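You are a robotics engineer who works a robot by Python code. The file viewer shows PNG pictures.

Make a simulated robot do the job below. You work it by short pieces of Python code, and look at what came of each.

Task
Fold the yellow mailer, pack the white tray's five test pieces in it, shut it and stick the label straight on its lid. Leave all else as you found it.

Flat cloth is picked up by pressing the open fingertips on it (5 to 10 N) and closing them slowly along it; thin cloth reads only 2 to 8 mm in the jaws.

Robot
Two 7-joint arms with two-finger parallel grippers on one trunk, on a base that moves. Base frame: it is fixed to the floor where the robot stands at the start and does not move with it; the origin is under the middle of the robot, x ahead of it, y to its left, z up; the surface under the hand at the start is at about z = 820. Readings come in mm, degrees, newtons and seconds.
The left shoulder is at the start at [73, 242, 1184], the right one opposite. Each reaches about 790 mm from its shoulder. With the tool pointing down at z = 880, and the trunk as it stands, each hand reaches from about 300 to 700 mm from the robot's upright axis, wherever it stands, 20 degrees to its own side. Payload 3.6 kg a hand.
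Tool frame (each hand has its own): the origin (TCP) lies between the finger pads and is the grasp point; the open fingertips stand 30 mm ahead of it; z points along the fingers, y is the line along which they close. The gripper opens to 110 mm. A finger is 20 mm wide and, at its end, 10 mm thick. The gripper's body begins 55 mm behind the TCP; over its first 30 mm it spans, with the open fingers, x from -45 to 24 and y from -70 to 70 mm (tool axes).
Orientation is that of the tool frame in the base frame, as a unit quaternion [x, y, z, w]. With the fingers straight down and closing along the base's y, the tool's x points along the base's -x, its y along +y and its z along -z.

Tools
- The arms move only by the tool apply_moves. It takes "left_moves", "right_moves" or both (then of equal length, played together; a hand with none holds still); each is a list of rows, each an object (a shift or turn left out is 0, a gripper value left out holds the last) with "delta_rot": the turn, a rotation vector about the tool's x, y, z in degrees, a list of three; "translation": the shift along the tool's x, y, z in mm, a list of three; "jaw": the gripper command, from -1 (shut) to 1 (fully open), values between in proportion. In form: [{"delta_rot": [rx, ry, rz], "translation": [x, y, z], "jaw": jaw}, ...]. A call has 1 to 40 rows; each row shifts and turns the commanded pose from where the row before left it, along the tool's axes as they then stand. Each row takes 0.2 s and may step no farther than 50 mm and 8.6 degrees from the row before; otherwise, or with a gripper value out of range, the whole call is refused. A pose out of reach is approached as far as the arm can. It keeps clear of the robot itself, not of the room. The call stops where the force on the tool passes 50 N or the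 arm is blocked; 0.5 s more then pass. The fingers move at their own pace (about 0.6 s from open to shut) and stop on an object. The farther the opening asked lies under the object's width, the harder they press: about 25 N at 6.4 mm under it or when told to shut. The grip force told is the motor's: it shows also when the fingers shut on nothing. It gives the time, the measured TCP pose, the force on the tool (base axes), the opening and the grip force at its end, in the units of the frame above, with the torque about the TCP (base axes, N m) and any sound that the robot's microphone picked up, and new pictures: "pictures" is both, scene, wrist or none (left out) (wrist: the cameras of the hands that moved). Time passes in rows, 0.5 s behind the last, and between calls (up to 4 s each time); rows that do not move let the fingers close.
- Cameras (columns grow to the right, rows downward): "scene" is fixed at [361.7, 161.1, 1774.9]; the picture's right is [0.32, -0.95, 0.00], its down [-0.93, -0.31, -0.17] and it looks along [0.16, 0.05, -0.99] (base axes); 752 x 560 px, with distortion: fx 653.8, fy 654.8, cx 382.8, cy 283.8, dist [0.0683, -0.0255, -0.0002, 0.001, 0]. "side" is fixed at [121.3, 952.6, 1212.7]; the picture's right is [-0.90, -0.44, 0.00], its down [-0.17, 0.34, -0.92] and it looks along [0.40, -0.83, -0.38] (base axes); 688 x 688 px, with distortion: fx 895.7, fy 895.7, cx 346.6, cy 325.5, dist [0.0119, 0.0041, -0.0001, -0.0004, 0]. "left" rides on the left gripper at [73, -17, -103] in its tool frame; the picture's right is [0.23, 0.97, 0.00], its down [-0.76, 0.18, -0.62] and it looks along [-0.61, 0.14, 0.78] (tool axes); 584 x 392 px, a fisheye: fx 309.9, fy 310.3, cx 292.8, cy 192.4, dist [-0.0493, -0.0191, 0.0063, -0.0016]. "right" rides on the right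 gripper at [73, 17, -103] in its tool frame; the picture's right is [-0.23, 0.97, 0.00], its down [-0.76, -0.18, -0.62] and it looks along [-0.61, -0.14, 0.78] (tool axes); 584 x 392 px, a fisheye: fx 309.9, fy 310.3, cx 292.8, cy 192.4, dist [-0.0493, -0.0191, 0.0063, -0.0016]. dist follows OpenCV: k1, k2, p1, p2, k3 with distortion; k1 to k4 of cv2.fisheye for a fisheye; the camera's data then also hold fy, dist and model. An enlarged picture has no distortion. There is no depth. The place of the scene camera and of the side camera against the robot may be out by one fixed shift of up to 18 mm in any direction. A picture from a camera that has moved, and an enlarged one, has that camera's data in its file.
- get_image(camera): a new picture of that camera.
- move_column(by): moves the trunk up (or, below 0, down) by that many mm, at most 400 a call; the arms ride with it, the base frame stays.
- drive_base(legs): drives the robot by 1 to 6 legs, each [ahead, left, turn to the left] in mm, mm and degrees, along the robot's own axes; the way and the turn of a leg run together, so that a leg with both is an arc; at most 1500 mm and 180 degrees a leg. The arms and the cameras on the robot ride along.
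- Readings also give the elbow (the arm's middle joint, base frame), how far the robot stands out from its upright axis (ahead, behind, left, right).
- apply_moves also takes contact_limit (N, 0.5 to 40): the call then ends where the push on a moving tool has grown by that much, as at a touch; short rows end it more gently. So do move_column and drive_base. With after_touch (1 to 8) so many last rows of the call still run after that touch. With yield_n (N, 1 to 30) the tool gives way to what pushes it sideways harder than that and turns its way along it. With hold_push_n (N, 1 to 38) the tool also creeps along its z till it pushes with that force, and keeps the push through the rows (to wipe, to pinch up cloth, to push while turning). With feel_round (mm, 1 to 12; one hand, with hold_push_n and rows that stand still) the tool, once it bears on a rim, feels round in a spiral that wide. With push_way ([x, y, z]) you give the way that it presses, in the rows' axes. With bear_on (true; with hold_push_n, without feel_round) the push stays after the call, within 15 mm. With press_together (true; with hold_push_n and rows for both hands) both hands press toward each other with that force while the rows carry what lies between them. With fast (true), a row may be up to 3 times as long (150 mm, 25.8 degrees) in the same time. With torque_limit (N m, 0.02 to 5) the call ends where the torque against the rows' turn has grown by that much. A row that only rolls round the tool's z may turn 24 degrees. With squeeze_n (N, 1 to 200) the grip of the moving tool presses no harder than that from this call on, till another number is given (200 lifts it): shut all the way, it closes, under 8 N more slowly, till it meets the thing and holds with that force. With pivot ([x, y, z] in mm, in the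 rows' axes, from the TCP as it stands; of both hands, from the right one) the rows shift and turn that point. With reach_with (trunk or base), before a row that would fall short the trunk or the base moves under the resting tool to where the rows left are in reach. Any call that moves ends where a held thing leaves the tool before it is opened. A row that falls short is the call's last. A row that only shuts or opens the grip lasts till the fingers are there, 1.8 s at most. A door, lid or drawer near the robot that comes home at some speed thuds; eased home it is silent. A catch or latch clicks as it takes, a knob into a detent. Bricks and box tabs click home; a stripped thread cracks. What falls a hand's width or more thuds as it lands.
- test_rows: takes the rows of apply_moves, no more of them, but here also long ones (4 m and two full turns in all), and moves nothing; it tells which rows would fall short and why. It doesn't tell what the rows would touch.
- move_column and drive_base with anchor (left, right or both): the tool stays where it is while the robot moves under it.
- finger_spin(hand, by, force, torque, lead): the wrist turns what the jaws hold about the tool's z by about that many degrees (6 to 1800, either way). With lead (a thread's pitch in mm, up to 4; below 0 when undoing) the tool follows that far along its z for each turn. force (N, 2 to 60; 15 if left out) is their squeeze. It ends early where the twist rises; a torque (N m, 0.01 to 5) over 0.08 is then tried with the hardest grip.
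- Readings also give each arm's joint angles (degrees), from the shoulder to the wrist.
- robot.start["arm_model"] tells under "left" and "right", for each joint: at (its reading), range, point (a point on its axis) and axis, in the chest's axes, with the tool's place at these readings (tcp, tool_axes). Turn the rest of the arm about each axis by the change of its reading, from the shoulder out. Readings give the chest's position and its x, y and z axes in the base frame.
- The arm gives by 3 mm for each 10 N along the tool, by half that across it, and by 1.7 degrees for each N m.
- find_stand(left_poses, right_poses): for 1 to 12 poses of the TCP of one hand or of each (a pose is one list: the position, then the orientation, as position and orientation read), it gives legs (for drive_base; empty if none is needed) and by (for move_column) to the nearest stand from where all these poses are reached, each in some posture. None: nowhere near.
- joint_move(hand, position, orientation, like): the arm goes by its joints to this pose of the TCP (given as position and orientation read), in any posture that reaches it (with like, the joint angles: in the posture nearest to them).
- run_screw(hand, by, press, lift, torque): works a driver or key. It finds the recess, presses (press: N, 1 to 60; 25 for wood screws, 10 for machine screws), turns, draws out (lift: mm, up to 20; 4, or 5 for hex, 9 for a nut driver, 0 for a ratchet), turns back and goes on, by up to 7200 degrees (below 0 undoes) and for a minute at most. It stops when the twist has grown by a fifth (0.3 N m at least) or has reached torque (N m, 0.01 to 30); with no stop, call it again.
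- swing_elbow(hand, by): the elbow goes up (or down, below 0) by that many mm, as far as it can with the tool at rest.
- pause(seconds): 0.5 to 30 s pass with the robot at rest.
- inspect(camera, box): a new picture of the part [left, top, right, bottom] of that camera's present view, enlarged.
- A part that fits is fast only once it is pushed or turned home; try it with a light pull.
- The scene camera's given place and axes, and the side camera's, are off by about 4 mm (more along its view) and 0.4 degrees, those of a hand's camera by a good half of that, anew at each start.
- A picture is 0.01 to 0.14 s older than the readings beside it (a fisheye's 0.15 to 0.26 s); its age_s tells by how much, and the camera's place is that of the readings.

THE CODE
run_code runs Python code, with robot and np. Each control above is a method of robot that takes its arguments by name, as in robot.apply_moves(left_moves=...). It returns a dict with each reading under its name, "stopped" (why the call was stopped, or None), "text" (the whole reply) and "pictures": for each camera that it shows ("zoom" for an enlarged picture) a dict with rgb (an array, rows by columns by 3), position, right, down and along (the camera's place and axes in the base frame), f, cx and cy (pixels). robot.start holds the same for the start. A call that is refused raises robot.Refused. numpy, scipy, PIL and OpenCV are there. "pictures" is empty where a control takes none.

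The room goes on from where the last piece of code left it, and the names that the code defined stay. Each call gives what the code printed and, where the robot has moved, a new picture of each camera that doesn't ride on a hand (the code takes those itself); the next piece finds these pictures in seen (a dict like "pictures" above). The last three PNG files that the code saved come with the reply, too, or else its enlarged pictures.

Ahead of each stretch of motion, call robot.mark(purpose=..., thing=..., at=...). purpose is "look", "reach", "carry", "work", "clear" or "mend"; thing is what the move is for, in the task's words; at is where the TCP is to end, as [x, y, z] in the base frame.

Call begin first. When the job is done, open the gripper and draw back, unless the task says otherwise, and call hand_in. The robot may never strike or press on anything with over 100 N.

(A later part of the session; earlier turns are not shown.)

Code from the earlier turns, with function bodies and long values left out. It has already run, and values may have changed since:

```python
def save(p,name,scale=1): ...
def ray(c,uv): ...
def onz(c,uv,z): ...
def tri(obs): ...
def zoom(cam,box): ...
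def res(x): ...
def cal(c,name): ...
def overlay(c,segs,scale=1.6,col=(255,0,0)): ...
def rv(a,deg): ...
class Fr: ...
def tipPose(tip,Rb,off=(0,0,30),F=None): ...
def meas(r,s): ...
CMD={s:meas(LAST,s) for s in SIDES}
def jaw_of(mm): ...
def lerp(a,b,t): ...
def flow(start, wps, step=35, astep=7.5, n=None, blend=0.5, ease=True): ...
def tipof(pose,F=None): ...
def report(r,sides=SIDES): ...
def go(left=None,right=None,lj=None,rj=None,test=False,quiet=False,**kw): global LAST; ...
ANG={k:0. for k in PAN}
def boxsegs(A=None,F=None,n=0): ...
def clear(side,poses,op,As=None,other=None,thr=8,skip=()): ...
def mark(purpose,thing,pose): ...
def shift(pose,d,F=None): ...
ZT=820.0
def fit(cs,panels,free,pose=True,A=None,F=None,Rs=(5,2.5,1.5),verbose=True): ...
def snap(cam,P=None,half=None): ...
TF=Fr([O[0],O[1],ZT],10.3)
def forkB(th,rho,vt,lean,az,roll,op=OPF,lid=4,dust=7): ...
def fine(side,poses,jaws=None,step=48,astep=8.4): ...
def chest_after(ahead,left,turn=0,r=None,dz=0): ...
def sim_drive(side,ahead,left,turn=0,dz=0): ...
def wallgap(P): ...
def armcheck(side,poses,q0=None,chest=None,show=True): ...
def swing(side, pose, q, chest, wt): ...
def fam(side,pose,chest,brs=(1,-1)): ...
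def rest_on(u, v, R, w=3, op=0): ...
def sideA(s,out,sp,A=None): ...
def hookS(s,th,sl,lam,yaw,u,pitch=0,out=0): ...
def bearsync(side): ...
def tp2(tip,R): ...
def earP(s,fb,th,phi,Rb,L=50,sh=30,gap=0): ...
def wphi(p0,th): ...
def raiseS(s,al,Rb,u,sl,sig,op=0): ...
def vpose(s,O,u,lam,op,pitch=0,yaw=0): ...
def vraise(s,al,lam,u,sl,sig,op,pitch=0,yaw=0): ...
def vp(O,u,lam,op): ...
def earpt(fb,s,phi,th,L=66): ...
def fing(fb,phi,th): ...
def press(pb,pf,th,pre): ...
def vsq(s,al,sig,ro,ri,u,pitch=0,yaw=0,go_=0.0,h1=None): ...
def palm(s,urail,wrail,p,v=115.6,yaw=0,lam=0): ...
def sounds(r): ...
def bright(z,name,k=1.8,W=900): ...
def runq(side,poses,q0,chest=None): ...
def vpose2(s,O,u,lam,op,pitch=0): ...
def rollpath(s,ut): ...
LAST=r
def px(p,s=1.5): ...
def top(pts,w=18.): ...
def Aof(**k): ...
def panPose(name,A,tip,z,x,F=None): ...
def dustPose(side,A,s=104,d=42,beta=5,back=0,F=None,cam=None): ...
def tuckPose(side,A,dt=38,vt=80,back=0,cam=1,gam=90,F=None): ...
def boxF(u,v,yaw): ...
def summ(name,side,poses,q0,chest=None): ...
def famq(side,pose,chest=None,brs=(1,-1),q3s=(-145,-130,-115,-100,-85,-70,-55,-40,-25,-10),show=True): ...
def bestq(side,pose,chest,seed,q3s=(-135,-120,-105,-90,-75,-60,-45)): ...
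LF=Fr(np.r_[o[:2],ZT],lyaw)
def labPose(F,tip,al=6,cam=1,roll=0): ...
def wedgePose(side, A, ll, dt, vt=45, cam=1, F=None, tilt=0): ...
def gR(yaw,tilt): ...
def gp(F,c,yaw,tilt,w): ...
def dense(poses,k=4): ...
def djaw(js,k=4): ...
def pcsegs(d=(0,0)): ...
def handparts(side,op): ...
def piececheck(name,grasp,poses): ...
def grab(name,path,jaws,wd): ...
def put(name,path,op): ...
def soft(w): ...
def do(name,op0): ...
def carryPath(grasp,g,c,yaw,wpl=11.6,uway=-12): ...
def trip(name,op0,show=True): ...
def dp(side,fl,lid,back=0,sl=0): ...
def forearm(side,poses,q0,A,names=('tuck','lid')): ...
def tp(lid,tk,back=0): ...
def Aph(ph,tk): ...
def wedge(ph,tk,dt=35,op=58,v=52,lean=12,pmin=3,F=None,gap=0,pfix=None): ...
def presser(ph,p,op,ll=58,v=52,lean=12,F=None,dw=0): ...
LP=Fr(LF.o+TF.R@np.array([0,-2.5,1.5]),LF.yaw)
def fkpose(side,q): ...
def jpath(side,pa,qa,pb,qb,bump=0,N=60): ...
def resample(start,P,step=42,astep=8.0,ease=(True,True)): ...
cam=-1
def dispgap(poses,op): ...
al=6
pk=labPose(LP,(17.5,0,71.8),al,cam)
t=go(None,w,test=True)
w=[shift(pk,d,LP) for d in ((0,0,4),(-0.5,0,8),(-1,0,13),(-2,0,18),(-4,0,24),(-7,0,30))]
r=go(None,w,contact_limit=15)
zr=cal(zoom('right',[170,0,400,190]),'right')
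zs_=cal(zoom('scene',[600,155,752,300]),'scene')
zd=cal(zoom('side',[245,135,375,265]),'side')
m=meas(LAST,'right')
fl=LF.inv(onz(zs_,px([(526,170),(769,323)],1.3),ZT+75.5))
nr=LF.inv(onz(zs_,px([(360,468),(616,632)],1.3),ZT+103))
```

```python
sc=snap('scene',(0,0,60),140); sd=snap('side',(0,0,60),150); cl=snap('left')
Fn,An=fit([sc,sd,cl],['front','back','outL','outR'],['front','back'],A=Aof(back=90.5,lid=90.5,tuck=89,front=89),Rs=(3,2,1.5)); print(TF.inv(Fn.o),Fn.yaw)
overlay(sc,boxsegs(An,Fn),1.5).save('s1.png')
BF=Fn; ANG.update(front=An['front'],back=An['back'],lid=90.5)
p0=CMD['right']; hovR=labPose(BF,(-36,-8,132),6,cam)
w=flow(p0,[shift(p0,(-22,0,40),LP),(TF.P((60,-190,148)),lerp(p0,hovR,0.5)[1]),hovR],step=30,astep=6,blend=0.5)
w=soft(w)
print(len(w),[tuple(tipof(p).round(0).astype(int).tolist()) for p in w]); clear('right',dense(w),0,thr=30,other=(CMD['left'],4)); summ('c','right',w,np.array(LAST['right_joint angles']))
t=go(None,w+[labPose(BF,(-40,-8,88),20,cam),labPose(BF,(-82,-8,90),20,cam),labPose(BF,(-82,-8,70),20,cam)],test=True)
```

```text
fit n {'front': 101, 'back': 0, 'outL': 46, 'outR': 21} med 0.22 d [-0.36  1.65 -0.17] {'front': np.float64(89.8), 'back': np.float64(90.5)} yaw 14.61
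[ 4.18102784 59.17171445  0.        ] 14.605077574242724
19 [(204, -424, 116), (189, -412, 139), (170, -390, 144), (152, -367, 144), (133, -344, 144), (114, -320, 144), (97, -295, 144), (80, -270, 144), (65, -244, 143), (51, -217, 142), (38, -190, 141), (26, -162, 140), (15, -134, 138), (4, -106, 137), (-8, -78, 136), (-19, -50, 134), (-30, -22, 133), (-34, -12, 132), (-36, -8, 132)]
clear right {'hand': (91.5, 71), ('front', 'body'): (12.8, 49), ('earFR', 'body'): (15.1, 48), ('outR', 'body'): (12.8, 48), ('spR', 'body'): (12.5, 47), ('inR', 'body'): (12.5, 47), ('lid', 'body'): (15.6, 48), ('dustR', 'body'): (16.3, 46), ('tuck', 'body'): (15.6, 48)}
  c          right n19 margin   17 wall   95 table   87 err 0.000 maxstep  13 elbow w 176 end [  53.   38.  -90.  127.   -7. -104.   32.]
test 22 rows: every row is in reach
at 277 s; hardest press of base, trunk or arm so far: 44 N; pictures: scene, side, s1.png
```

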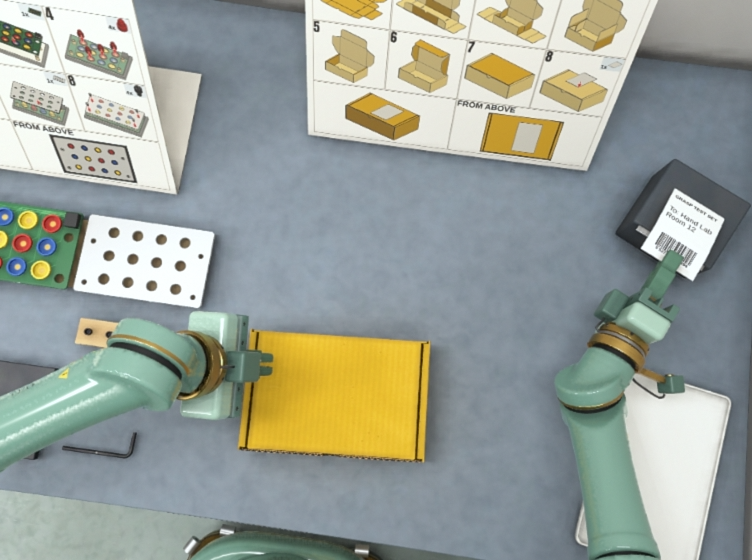

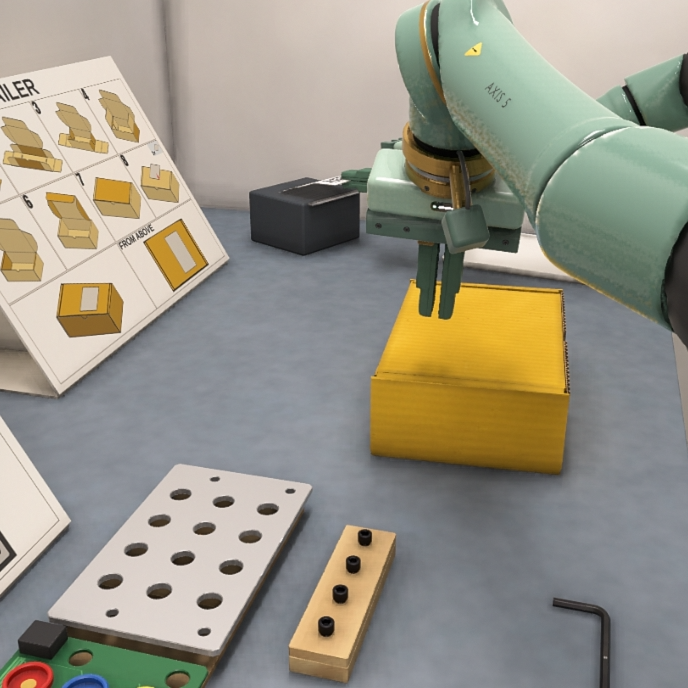

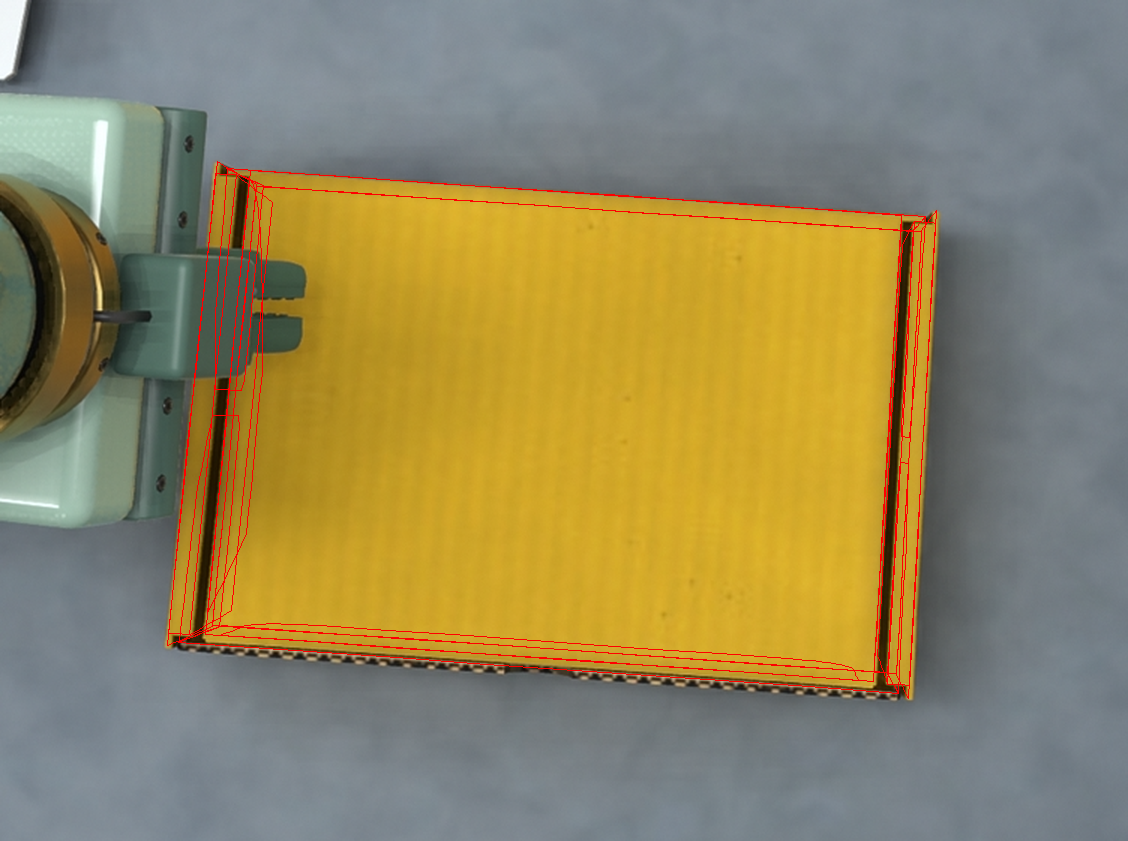

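```python
hovR=labPose(BF,(-34,-8,158),6,cam)
w=soft(flow(p0,[shift(p0,(-20,0,58),LP),(TF.P((55,-190,168)),lerp(p0,hovR,0.5)[1]),hovR],step=30,astep=6,blend=0.5))
clear('right',dense(w),0,thr=30,other=(CMD['left'],4))
t=go(None,w,test=True)
if 'every row' in t['text']:
    mark('carry','label, to over the lid',hovR)
    r=go(None,w); print(sounds(r))
    sc=snap('scene',(0,-8,100),110); save(sc,'s1.png',1.5); sd=snap('side',(0,0,110),130); save(sd,'s2.png',1.4); cr=snap('right'); save(cr,'s3.png',1.6)
```

```text
clear right {'hand': (92.6, 75)}
test 20 rows: every row is in reach
  right tip [-34.5  -6.5 155.4] err [-0.5  1.6 -2.6] 0.4 deg F [-0.6 -1.1  0.7] T [-0.02 -0.    0.  ] open 0.0 grip 24.5 q [68.3, 36.2, -102.2, 130.6, 6.7, -115.8, 44.3]
  stopped: None ['time: 281.6', "right joints allow a turn about the tool's z of: [220.0, -280.0]", 'hardest press of base, trunk or arm so far: 44 N', 'stops so far: 2, the hardest at 62 N']
[]
at 282 s; hardest press of base, trunk or arm so far: 44 N; pictures: scene, side, s1.png, s2.png, s3.png
```

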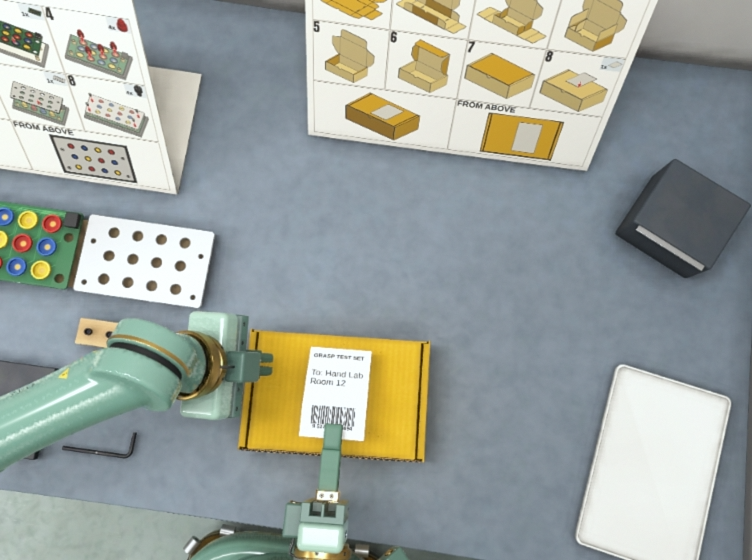

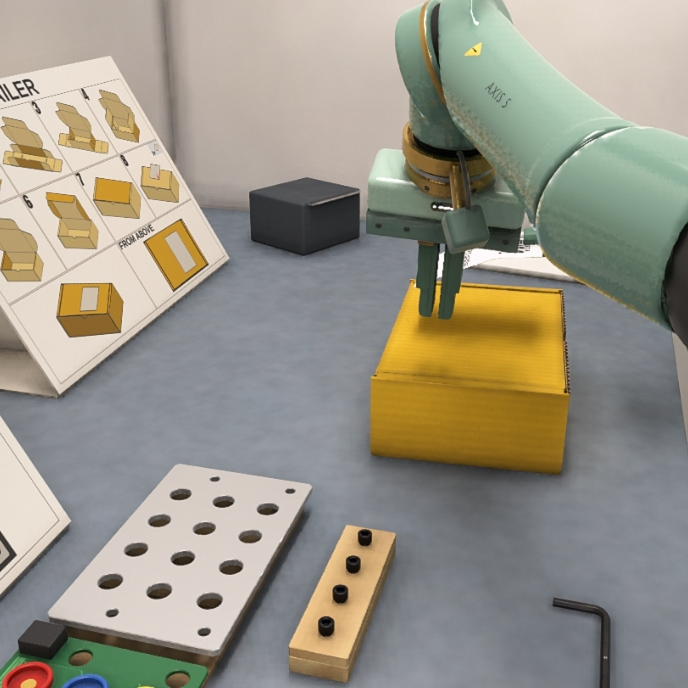

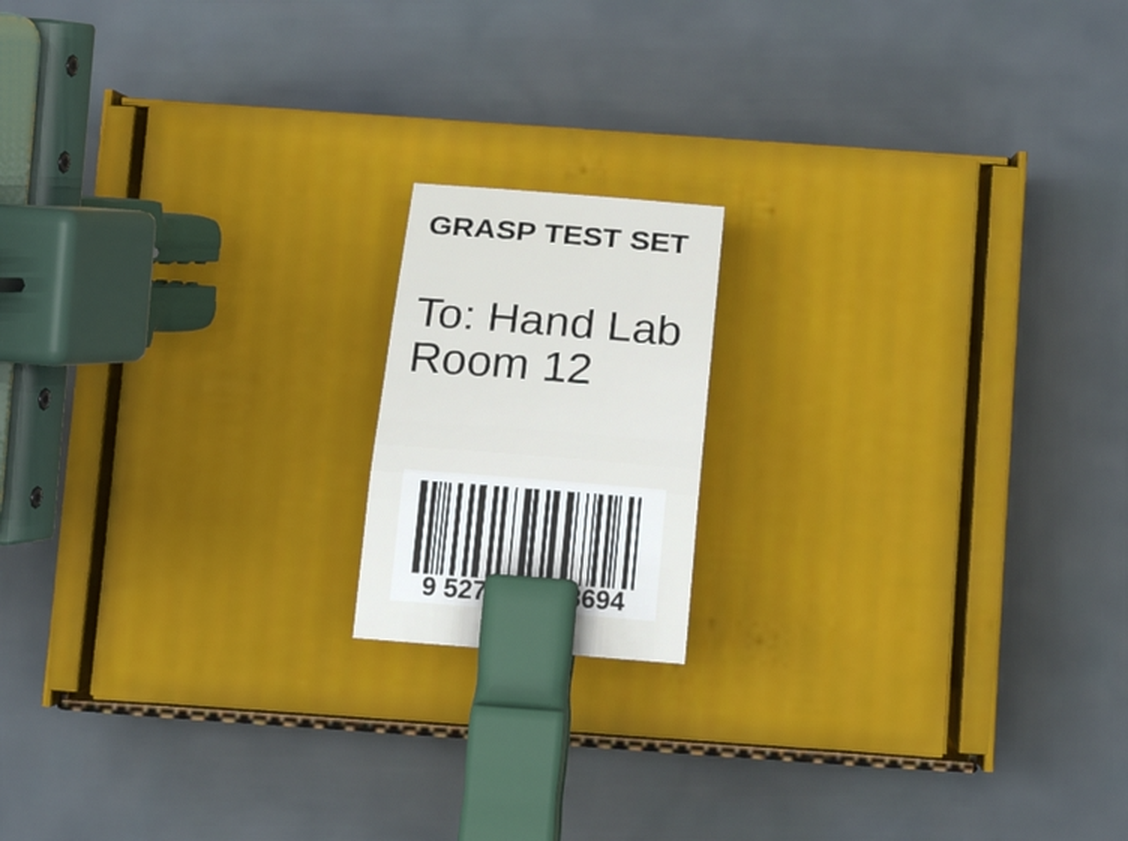

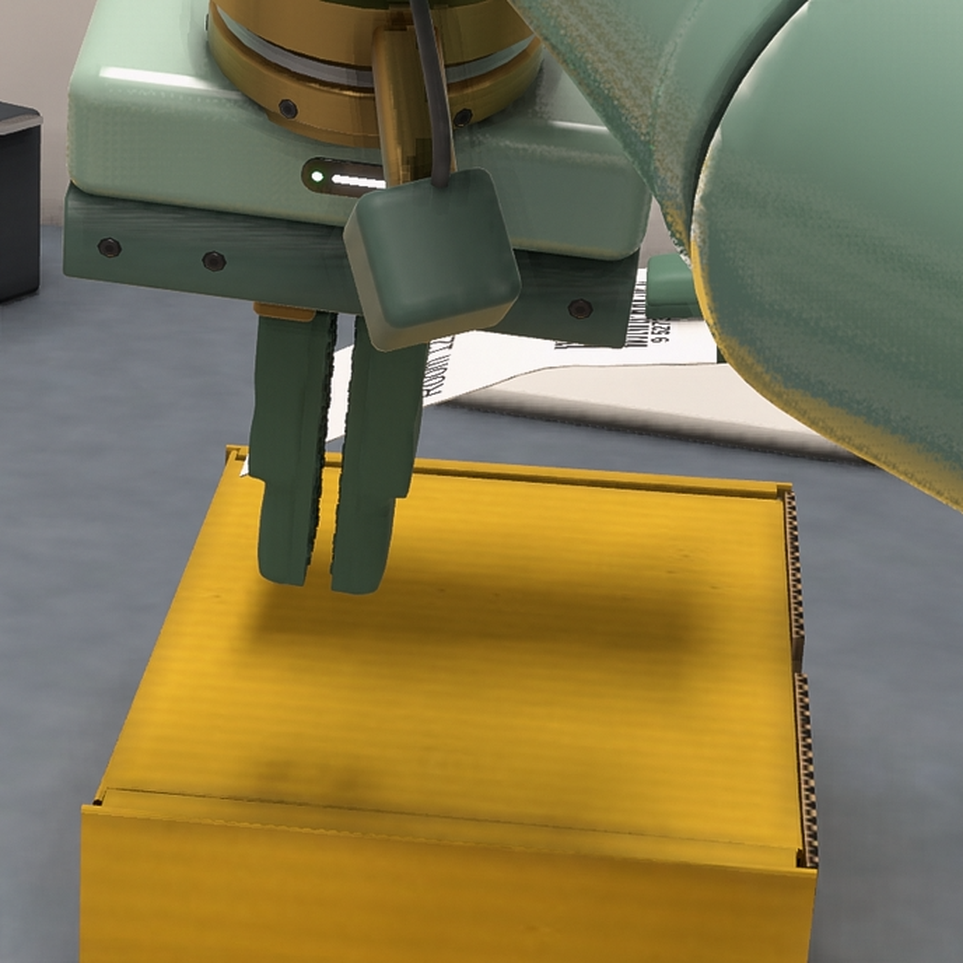

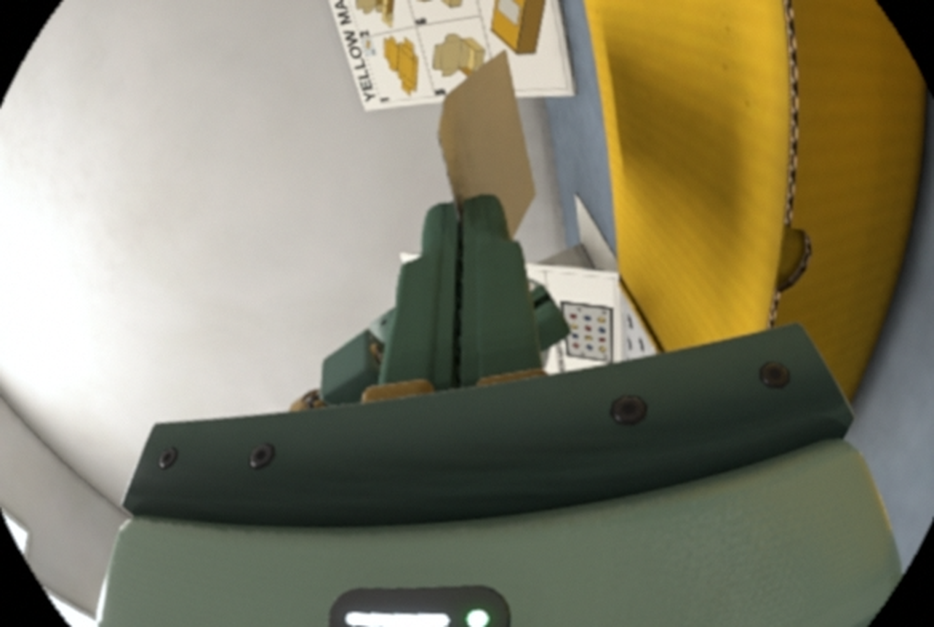

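```python
P,e=tri([(sc,px((414,183))),(sd,px((240,474),1.4))]); print('farL',BF.inv(P).round(1),np.round(e,1)); wf=P[2]
far_=BF.inv(onz(sc,px([(414,183),(725,207)]),wf)); nr=BF.inv(onz(sc,px([(353,637),(685,663)]),ZT+157.3))
lb=BF.inv(onz(sc,px([(148,102),(980,157)]),ZT+74.3)); lf=BF.inv(onz(sc,px([(93,697),(945,756)]),ZT+72))
for nm,E in (('far',far_),('near',nr),('lid back',lb),('lid front',lf)):
    d=E[0]-E[1]; print(nm,E.round(1).tolist(),'len %.1f'%np.linalg.norm(d),'yaw %.2f'%np.degrees(np.arctan2(-d[0],d[1])))
d=far_.mean(0)-nr.mean(0); print('axis yaw %.2f'%np.degrees(np.arctan2(d[1],d[0])),d.round(1))
m=meas(LAST,'right'); Rb=BF.R.T@m[1]; print('hand yaw %.2f roll %.2f'%(np.degrees(np.arctan2(Rb[1,2],Rb[0,2])),np.degrees(np.arcsin(Rb[2,0]))))
for b in [(240,474),(325,440),(423,405),(470,390),(500,381),(540,368),(600,365),(715,363)]:
    dd=ray(sd,px(b,1.4))[0]; o=np.array(sd['position']); t_=(nr[0,1]-BF.inv(o)[1])/(dd@BF.R[:,1]); print(BF.inv(o+dd*t_).round(1),end=' ')
```

```text
farL [ 55.7  32.1 120.2] [0. 0.]
far [[55.7, 32.1, 120.2], [55.1, -44.2, 120.2]] len 76.3 yaw -0.48
near [[-50.8, 32.8, 157.3], [-51.3, -43.3, 157.3]] len 76.0 yaw -0.44
lid back [[74.9, 107.9, 74.3], [75.4, -108.0, 74.3]] len 215.9 yaw 0.14
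lid front [[-75.6, 107.2, 72.0], [-75.3, -108.2, 72.0]] len 215.3 yaw 0.08
axis yaw -0.42 [106.4  -0.8 -37.1]
hand yaw -0.24 roll 0.29
[ 55.6  32.8 120.4] [ 36.   32.8 130.3] [ 13.8  32.8 140.4] [  3.3  32.8 144.7] [ -3.4  32.8 147.4] [-12.2  32.8 151.1] [-25.6  32.8 152.7] [-50.9  32.8 154.8]
at 282 s; hardest press of base, trunk or arm so far: 44 N; pictures: none, as the robot has not moved
```

```python
err=np.array([-0.5,1.6,-2.4]); FLay=Fr(BF.P((0,-10,0)-err),BF.yaw+0.56)
def layPose(w_,a): 
    h=min(max(w_-22.5*np.sin(np.radians(a))-73.5,0),31.5); u=57-np.sqrt(74.4**2-h**2)-22.5*np.cos(np.radians(a)); return labPose(FLay,(u,0,w_),a,cam,roll=0)
seq=[(146,6.5),(130,7),(118,7.5),(110,8),(103,11),(96,15),(90,19),(86,21.5),(85,22)]
w=[layPose(*x) for x in seq]; print([tuple(tipof(p).round(1).tolist()) for p in w])
clear('right',[shift(p,err) for p in w],0,thr=10,other=(CMD['left'],4))
t=go(None,w,test=True)
if 'every row' in t['text']:
    mark('carry','label, laid on the lid',w[-1])
    r=go(None,w); print(sounds(r))
    sc=snap('scene',(0,-8,80),110); save(sc,'s1.png',1.5); sd=snap('side',(0,0,85),110); save(sd,'s2.png',1.4); cr=snap('right'); save(cr,'s3.png',1.6)
```

```text
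[(-32.3, -11.9, 148.4), (-32.2, -11.9, 132.4), (-32.2, -11.9, 120.4), (-32.2, -11.9, 112.4), (-34.6, -11.9, 105.4), (-36.7, -12.0, 98.4), (-37.6, -12.0, 92.4), (-37.7, -12.0, 88.4), (-37.7, -12.0, 87.4)]
clear right {'hand': (90.8, 3), ('lid', 'f+'): (3.8, 8), ('front', 'F+'): (9.3, 8), ('lid', 'F+'): (8.7, 8)}
test 9 rows: every row is in reach
  right tip [-37.4 -12.2  84.6] err [ 0.3 -0.2 -2.7] 0.1 deg F [-0.9 -0.2  0. ] T [-0.01  0.02 -0.02] open 0.0 grip 24.7 q [68.0, 37.3, -102.1, 128.0, 17.8, -107.2, 41.3]
  stopped: None ['time: 283.6', "right joints allow a turn about the tool's z of: [230.0, -260.0]", 'hardest press of base, trunk or arm so far: 44 N', 'stops so far: 2, the hardest at 62 N']
[]
at 284 s; hardest press of base, trunk or arm so far: 44 N; pictures: scene, side, s1.png, s2.png, s3.png
```

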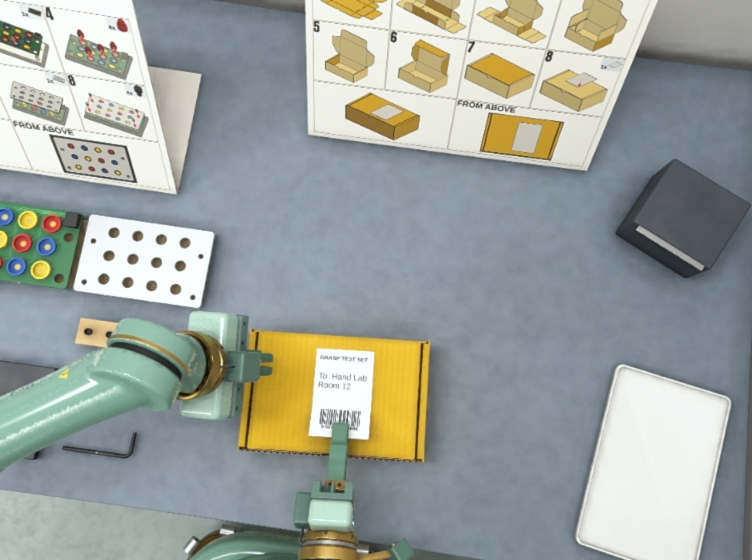

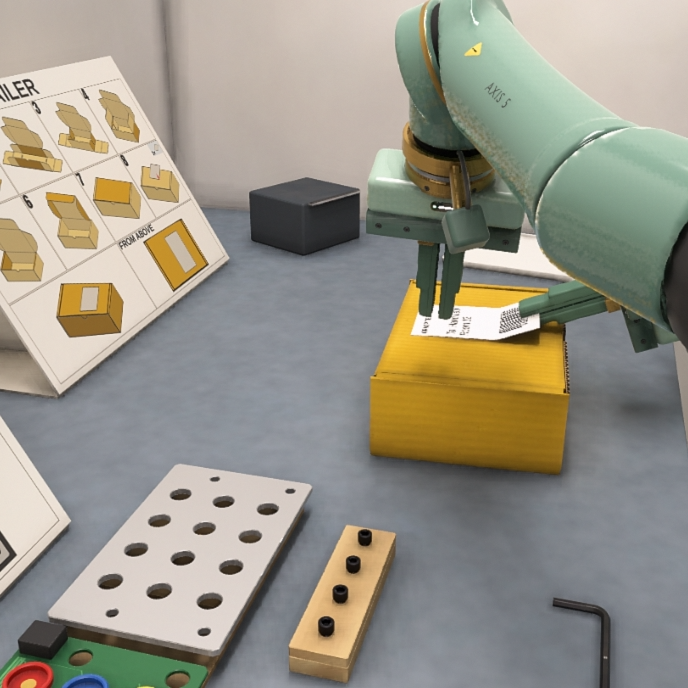

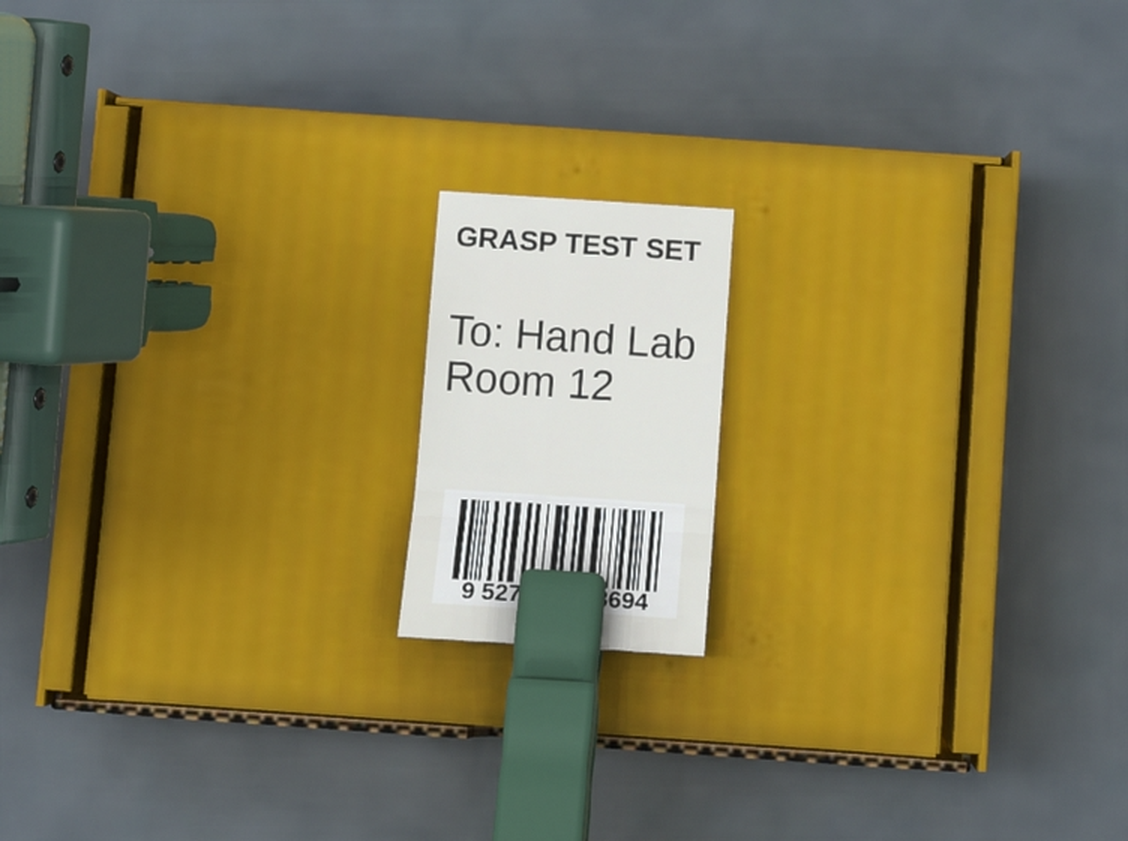

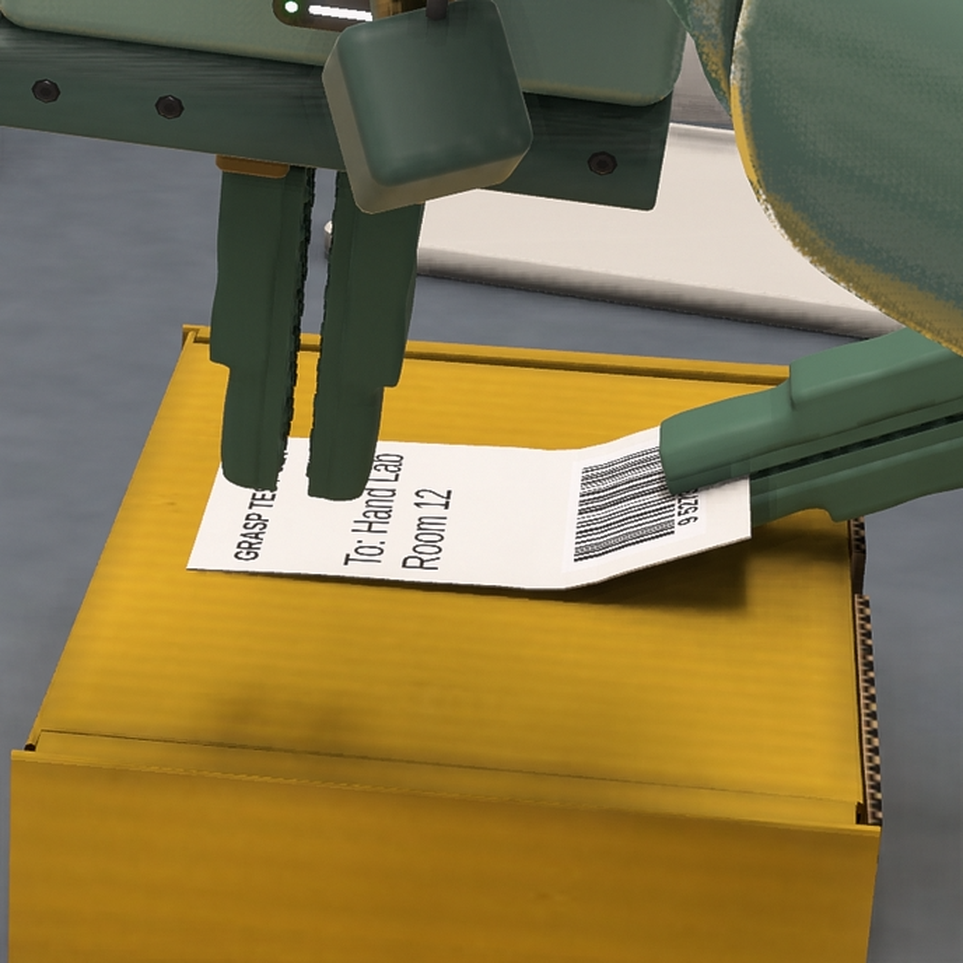

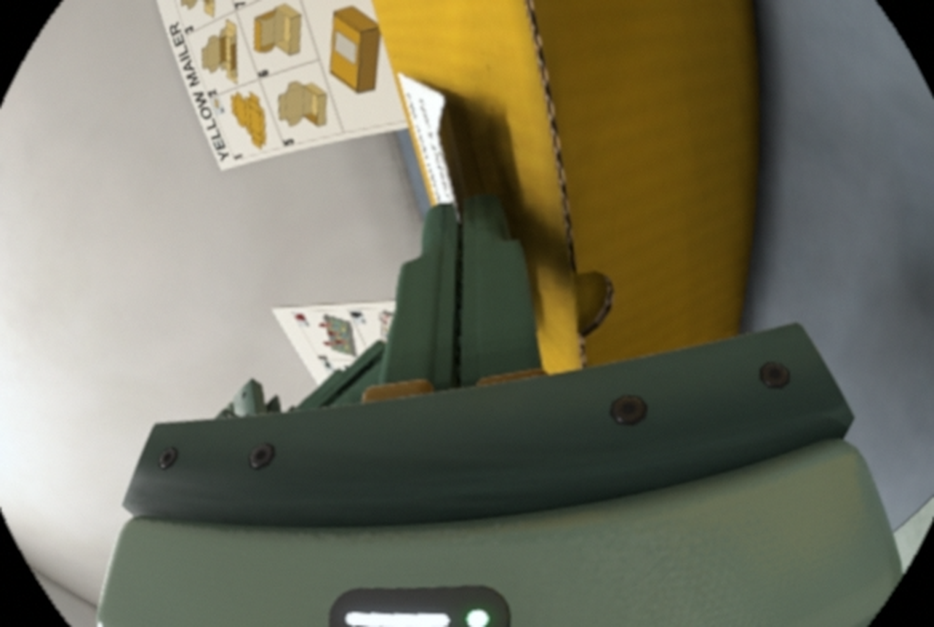

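```python
far_=BF.inv(onz(sc,px([(440,191),(734,209)]),ZT+74.3)); nr=BF.inv(onz(sc,px([(398,636),(705,656)]),ZT+90))
for nm,E in (('far',far_),('near',nr)):
    d=E[0]-E[1]; print(nm,E.round(1).tolist(),'len %.1f'%np.linalg.norm(d),'yaw %.2f'%np.degrees(np.arctan2(-d[0],d[1])))
vL=far_[:,1].mean()
eL=np.array([2.2,-0.9,0.6])
def rubPose(u,dw=0,p=4,lean=24,op=0):
    return tipPose(np.array([u,vL,73.4+u*0.015+dw])-eL,rv([0,1,0],-p)@gR(-90,lean),off=(10,-op/2-8,30))
h=rubPose(2,3)
wa=soft(flow(CMD['left'],[rubPose(6,26),h],step=28,blend=0.45))
clear('left',dense(wa)+[rubPose(2),rubPose(52)],0,thr=6,other=(meas(LAST,'right'),0)); summ('l','left',wa+[rubPose(52)],np.array(LAST['left_joint angles']))
t=go(wa+[rubPose(2),rubPose(52)],None,test=True)
```

```text
far [[57.2, 29.2, 74.3], [57.8, -46.8, 74.3]] len 76.0 yaw 0.43
near [[-54.2, 28.5, 90.0], [-53.8, -47.7, 90.0]] len 76.3 yaw 0.29
clear left {'hand': (25.0, 24), ('lid', 'f-'): (-0.3, 25), ('lid', 'f+'): (0.3, 25)}
  l          left  n 8 margin   17 wall  999 table  182 err 0.000 maxstep  19 elbow w 269 end [ 78.  -6. -66.  50.  95. -88. -13.]
test 9 rows: every row is in reach
at 284 s; hardest press of base, trunk or arm so far: 44 N; pictures: scene, side
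```

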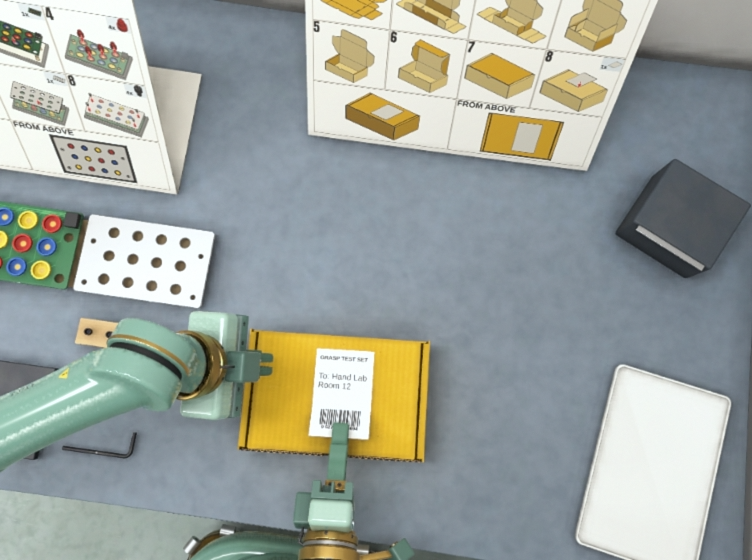

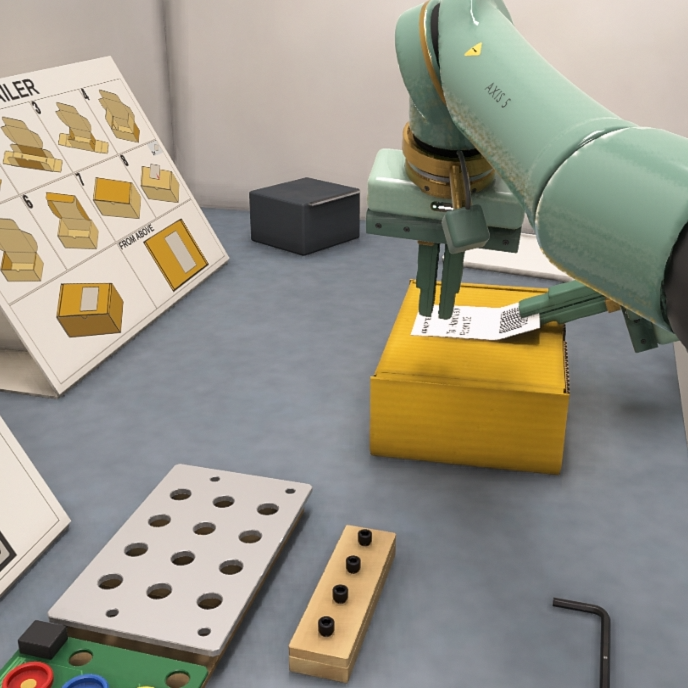

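```python
mark('reach','label: fingertips onto it',h)
r=go(wa,None,[jaw_of(0)]*len(wa))
if not r['stopped']:
    ww=[h]*3+[rubPose(u,3) for u in (6,13,21,29,37,44,49)]; ww+=[ww[-1]]
    mark('work','label: rub it down on the lid',rubPose(49))
    r=go(ww,None,hold_push_n=8,push_way=[float(x) for x in h[1].T@np.array([0,0,-1.])]); report(r,['right']); print(sounds(r))
    sc=snap('scene',(0,-8,80),110); save(sc,'s1.png',1.5); sd=snap('side',(0,0,85),110); save(sd,'s2.png',1.4); cl=snap('left'); save(cl,'s3.png',1.6)
```

```text
left tip [ 10.6 -17.7  80.4] err [ 2.9 -0.7 -0.1] 0.5 deg F [-0.6  0.6  0.2] T [ 0.01 -0.01  0.03] open 0.0 grip 19.5 q [74.7, 0.3, -68.3, 69.0, 92.5, -90.8, 1.3]
  stopped: None ['time: 285.3', "left joints allow a turn about the tool's z of: [170.0, -170.0]", 'hardest press of base, trunk or arm so far: 44 N', 'stops so far: 2, the hardest at 62 N']
  left tip [ 57.8 -18.2  78. ] err [0. 0. 0.] 0.0 deg F [-2.7  1.2  7.5] T [0.04 0.11 0.02] open 0.0 grip 19.6 q [77.4, -5.5, -64.8, 50.9, 93.5, -88.6, -11.9]
  stopped: None ['time: 287.8', "left joints allow a turn about the tool's z of: [160.0, -180.0]", 'hardest press of base, trunk or arm so far: 44 N', 'stops so far: 2, the hardest at 62 N']
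  right tip [-37.5 -11.3  85.1] err [ 0.2  0.7 -2.4] 0.2 deg F [ 3.9  0.  -0.5] T [ 0.05 -0.04 -0.01] open 0.0 grip 24.6 q [68.0, 37.3, -102.1, 127.8, 17.5, -106.9, 41.5]
  stopped: None ['time: 287.8', "left joints allow a turn about the tool's z of: [160.0, -180.0]", 'hardest press of base, trunk or arm so far: 44 N', 'stops so far: 2, the hardest at 62 N']
[]
at 288 s; hardest press of base, trunk or arm so far: 44 N; pictures: scene, side, s1.png, s2.png, s3.png
```

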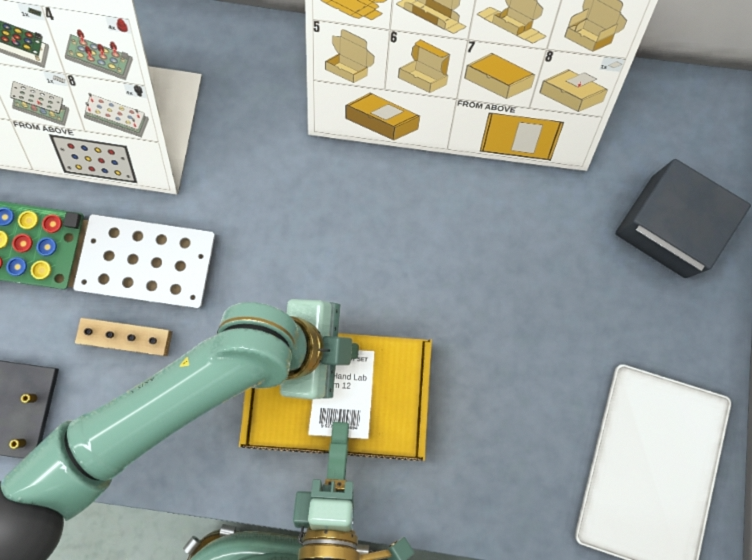

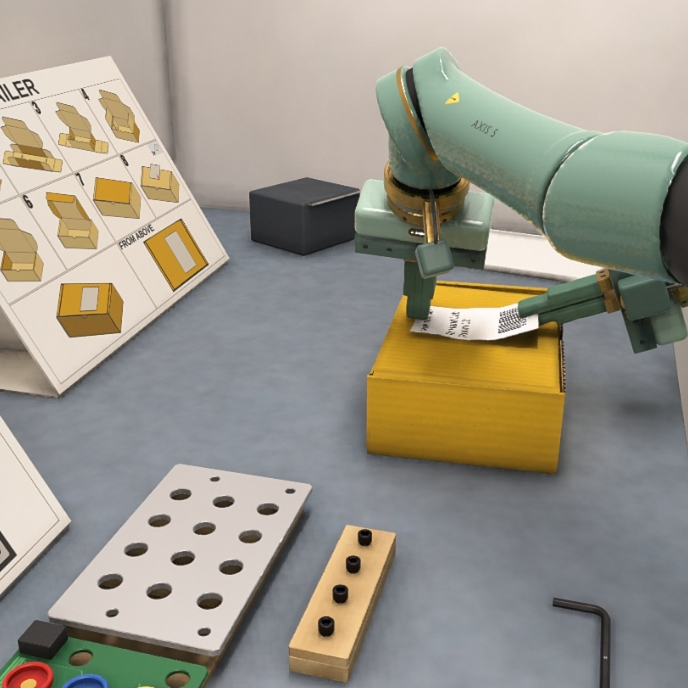

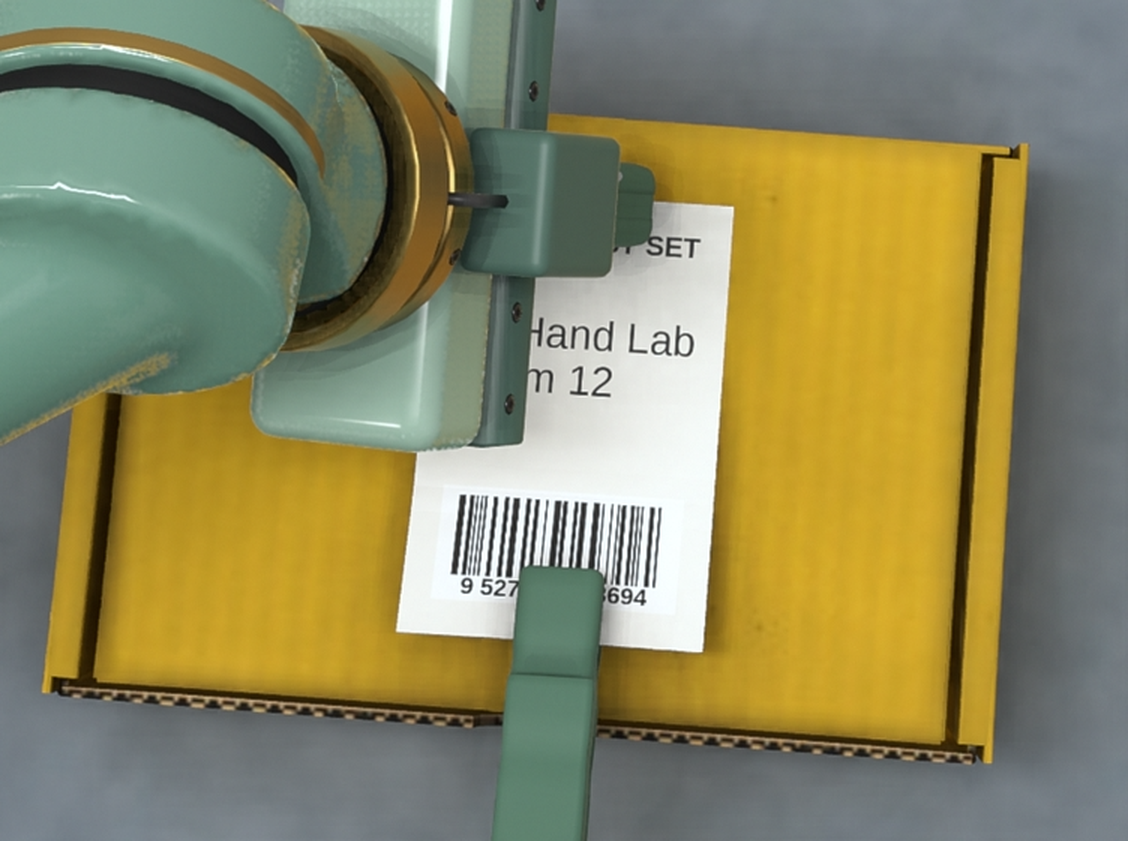

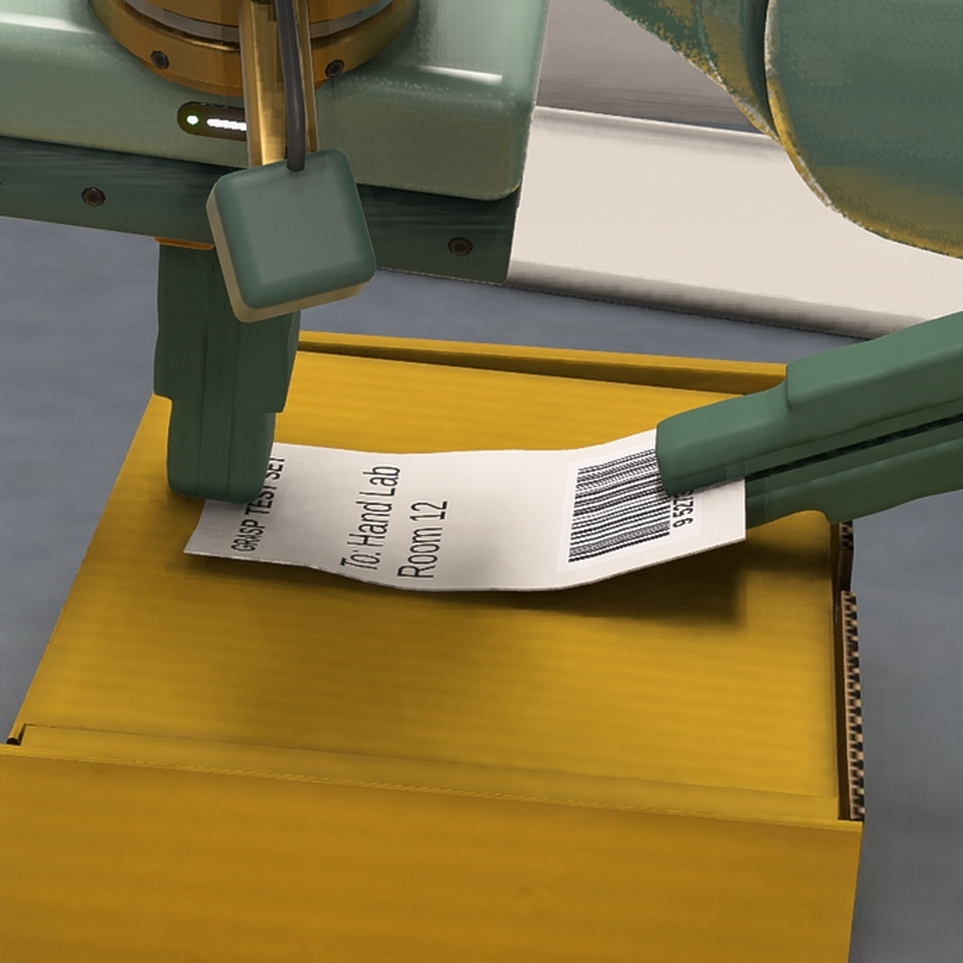

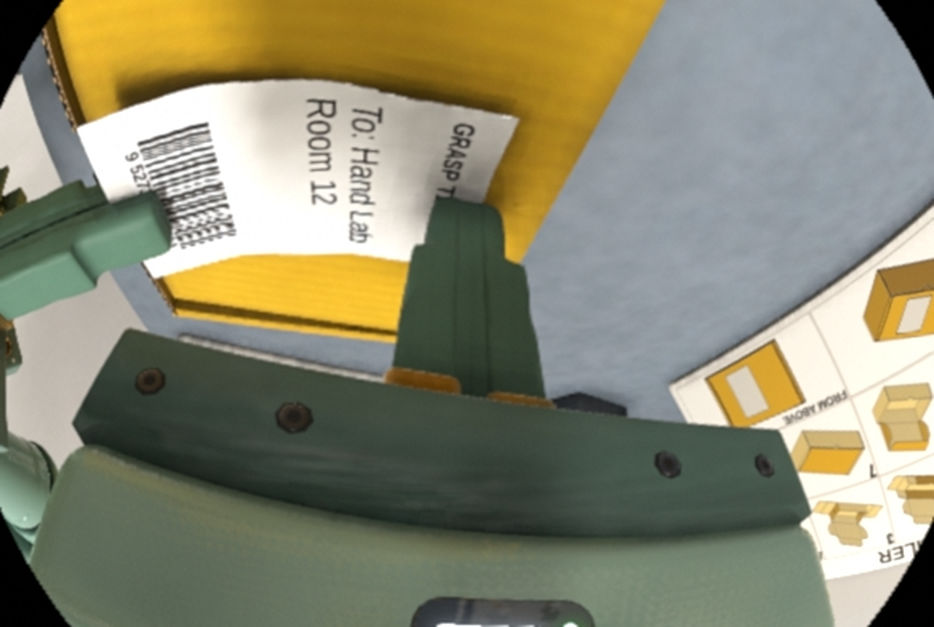

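```python
z1=snap('side',(20,0,75),62); save(z1,'s1.png',1.5)
z2=cal(zoom('left',[170,30,380,171]),'left'); save(z2,'s2.png',1.9)
z3=cal(zoom('right',[210,10,370,170]),'right'); save(z3,'s3.png',1.7)
```

```text
at 288 s; hardest press of base, trunk or arm so far: 44 N; pictures: s1.png, s2.png, s3.png
```

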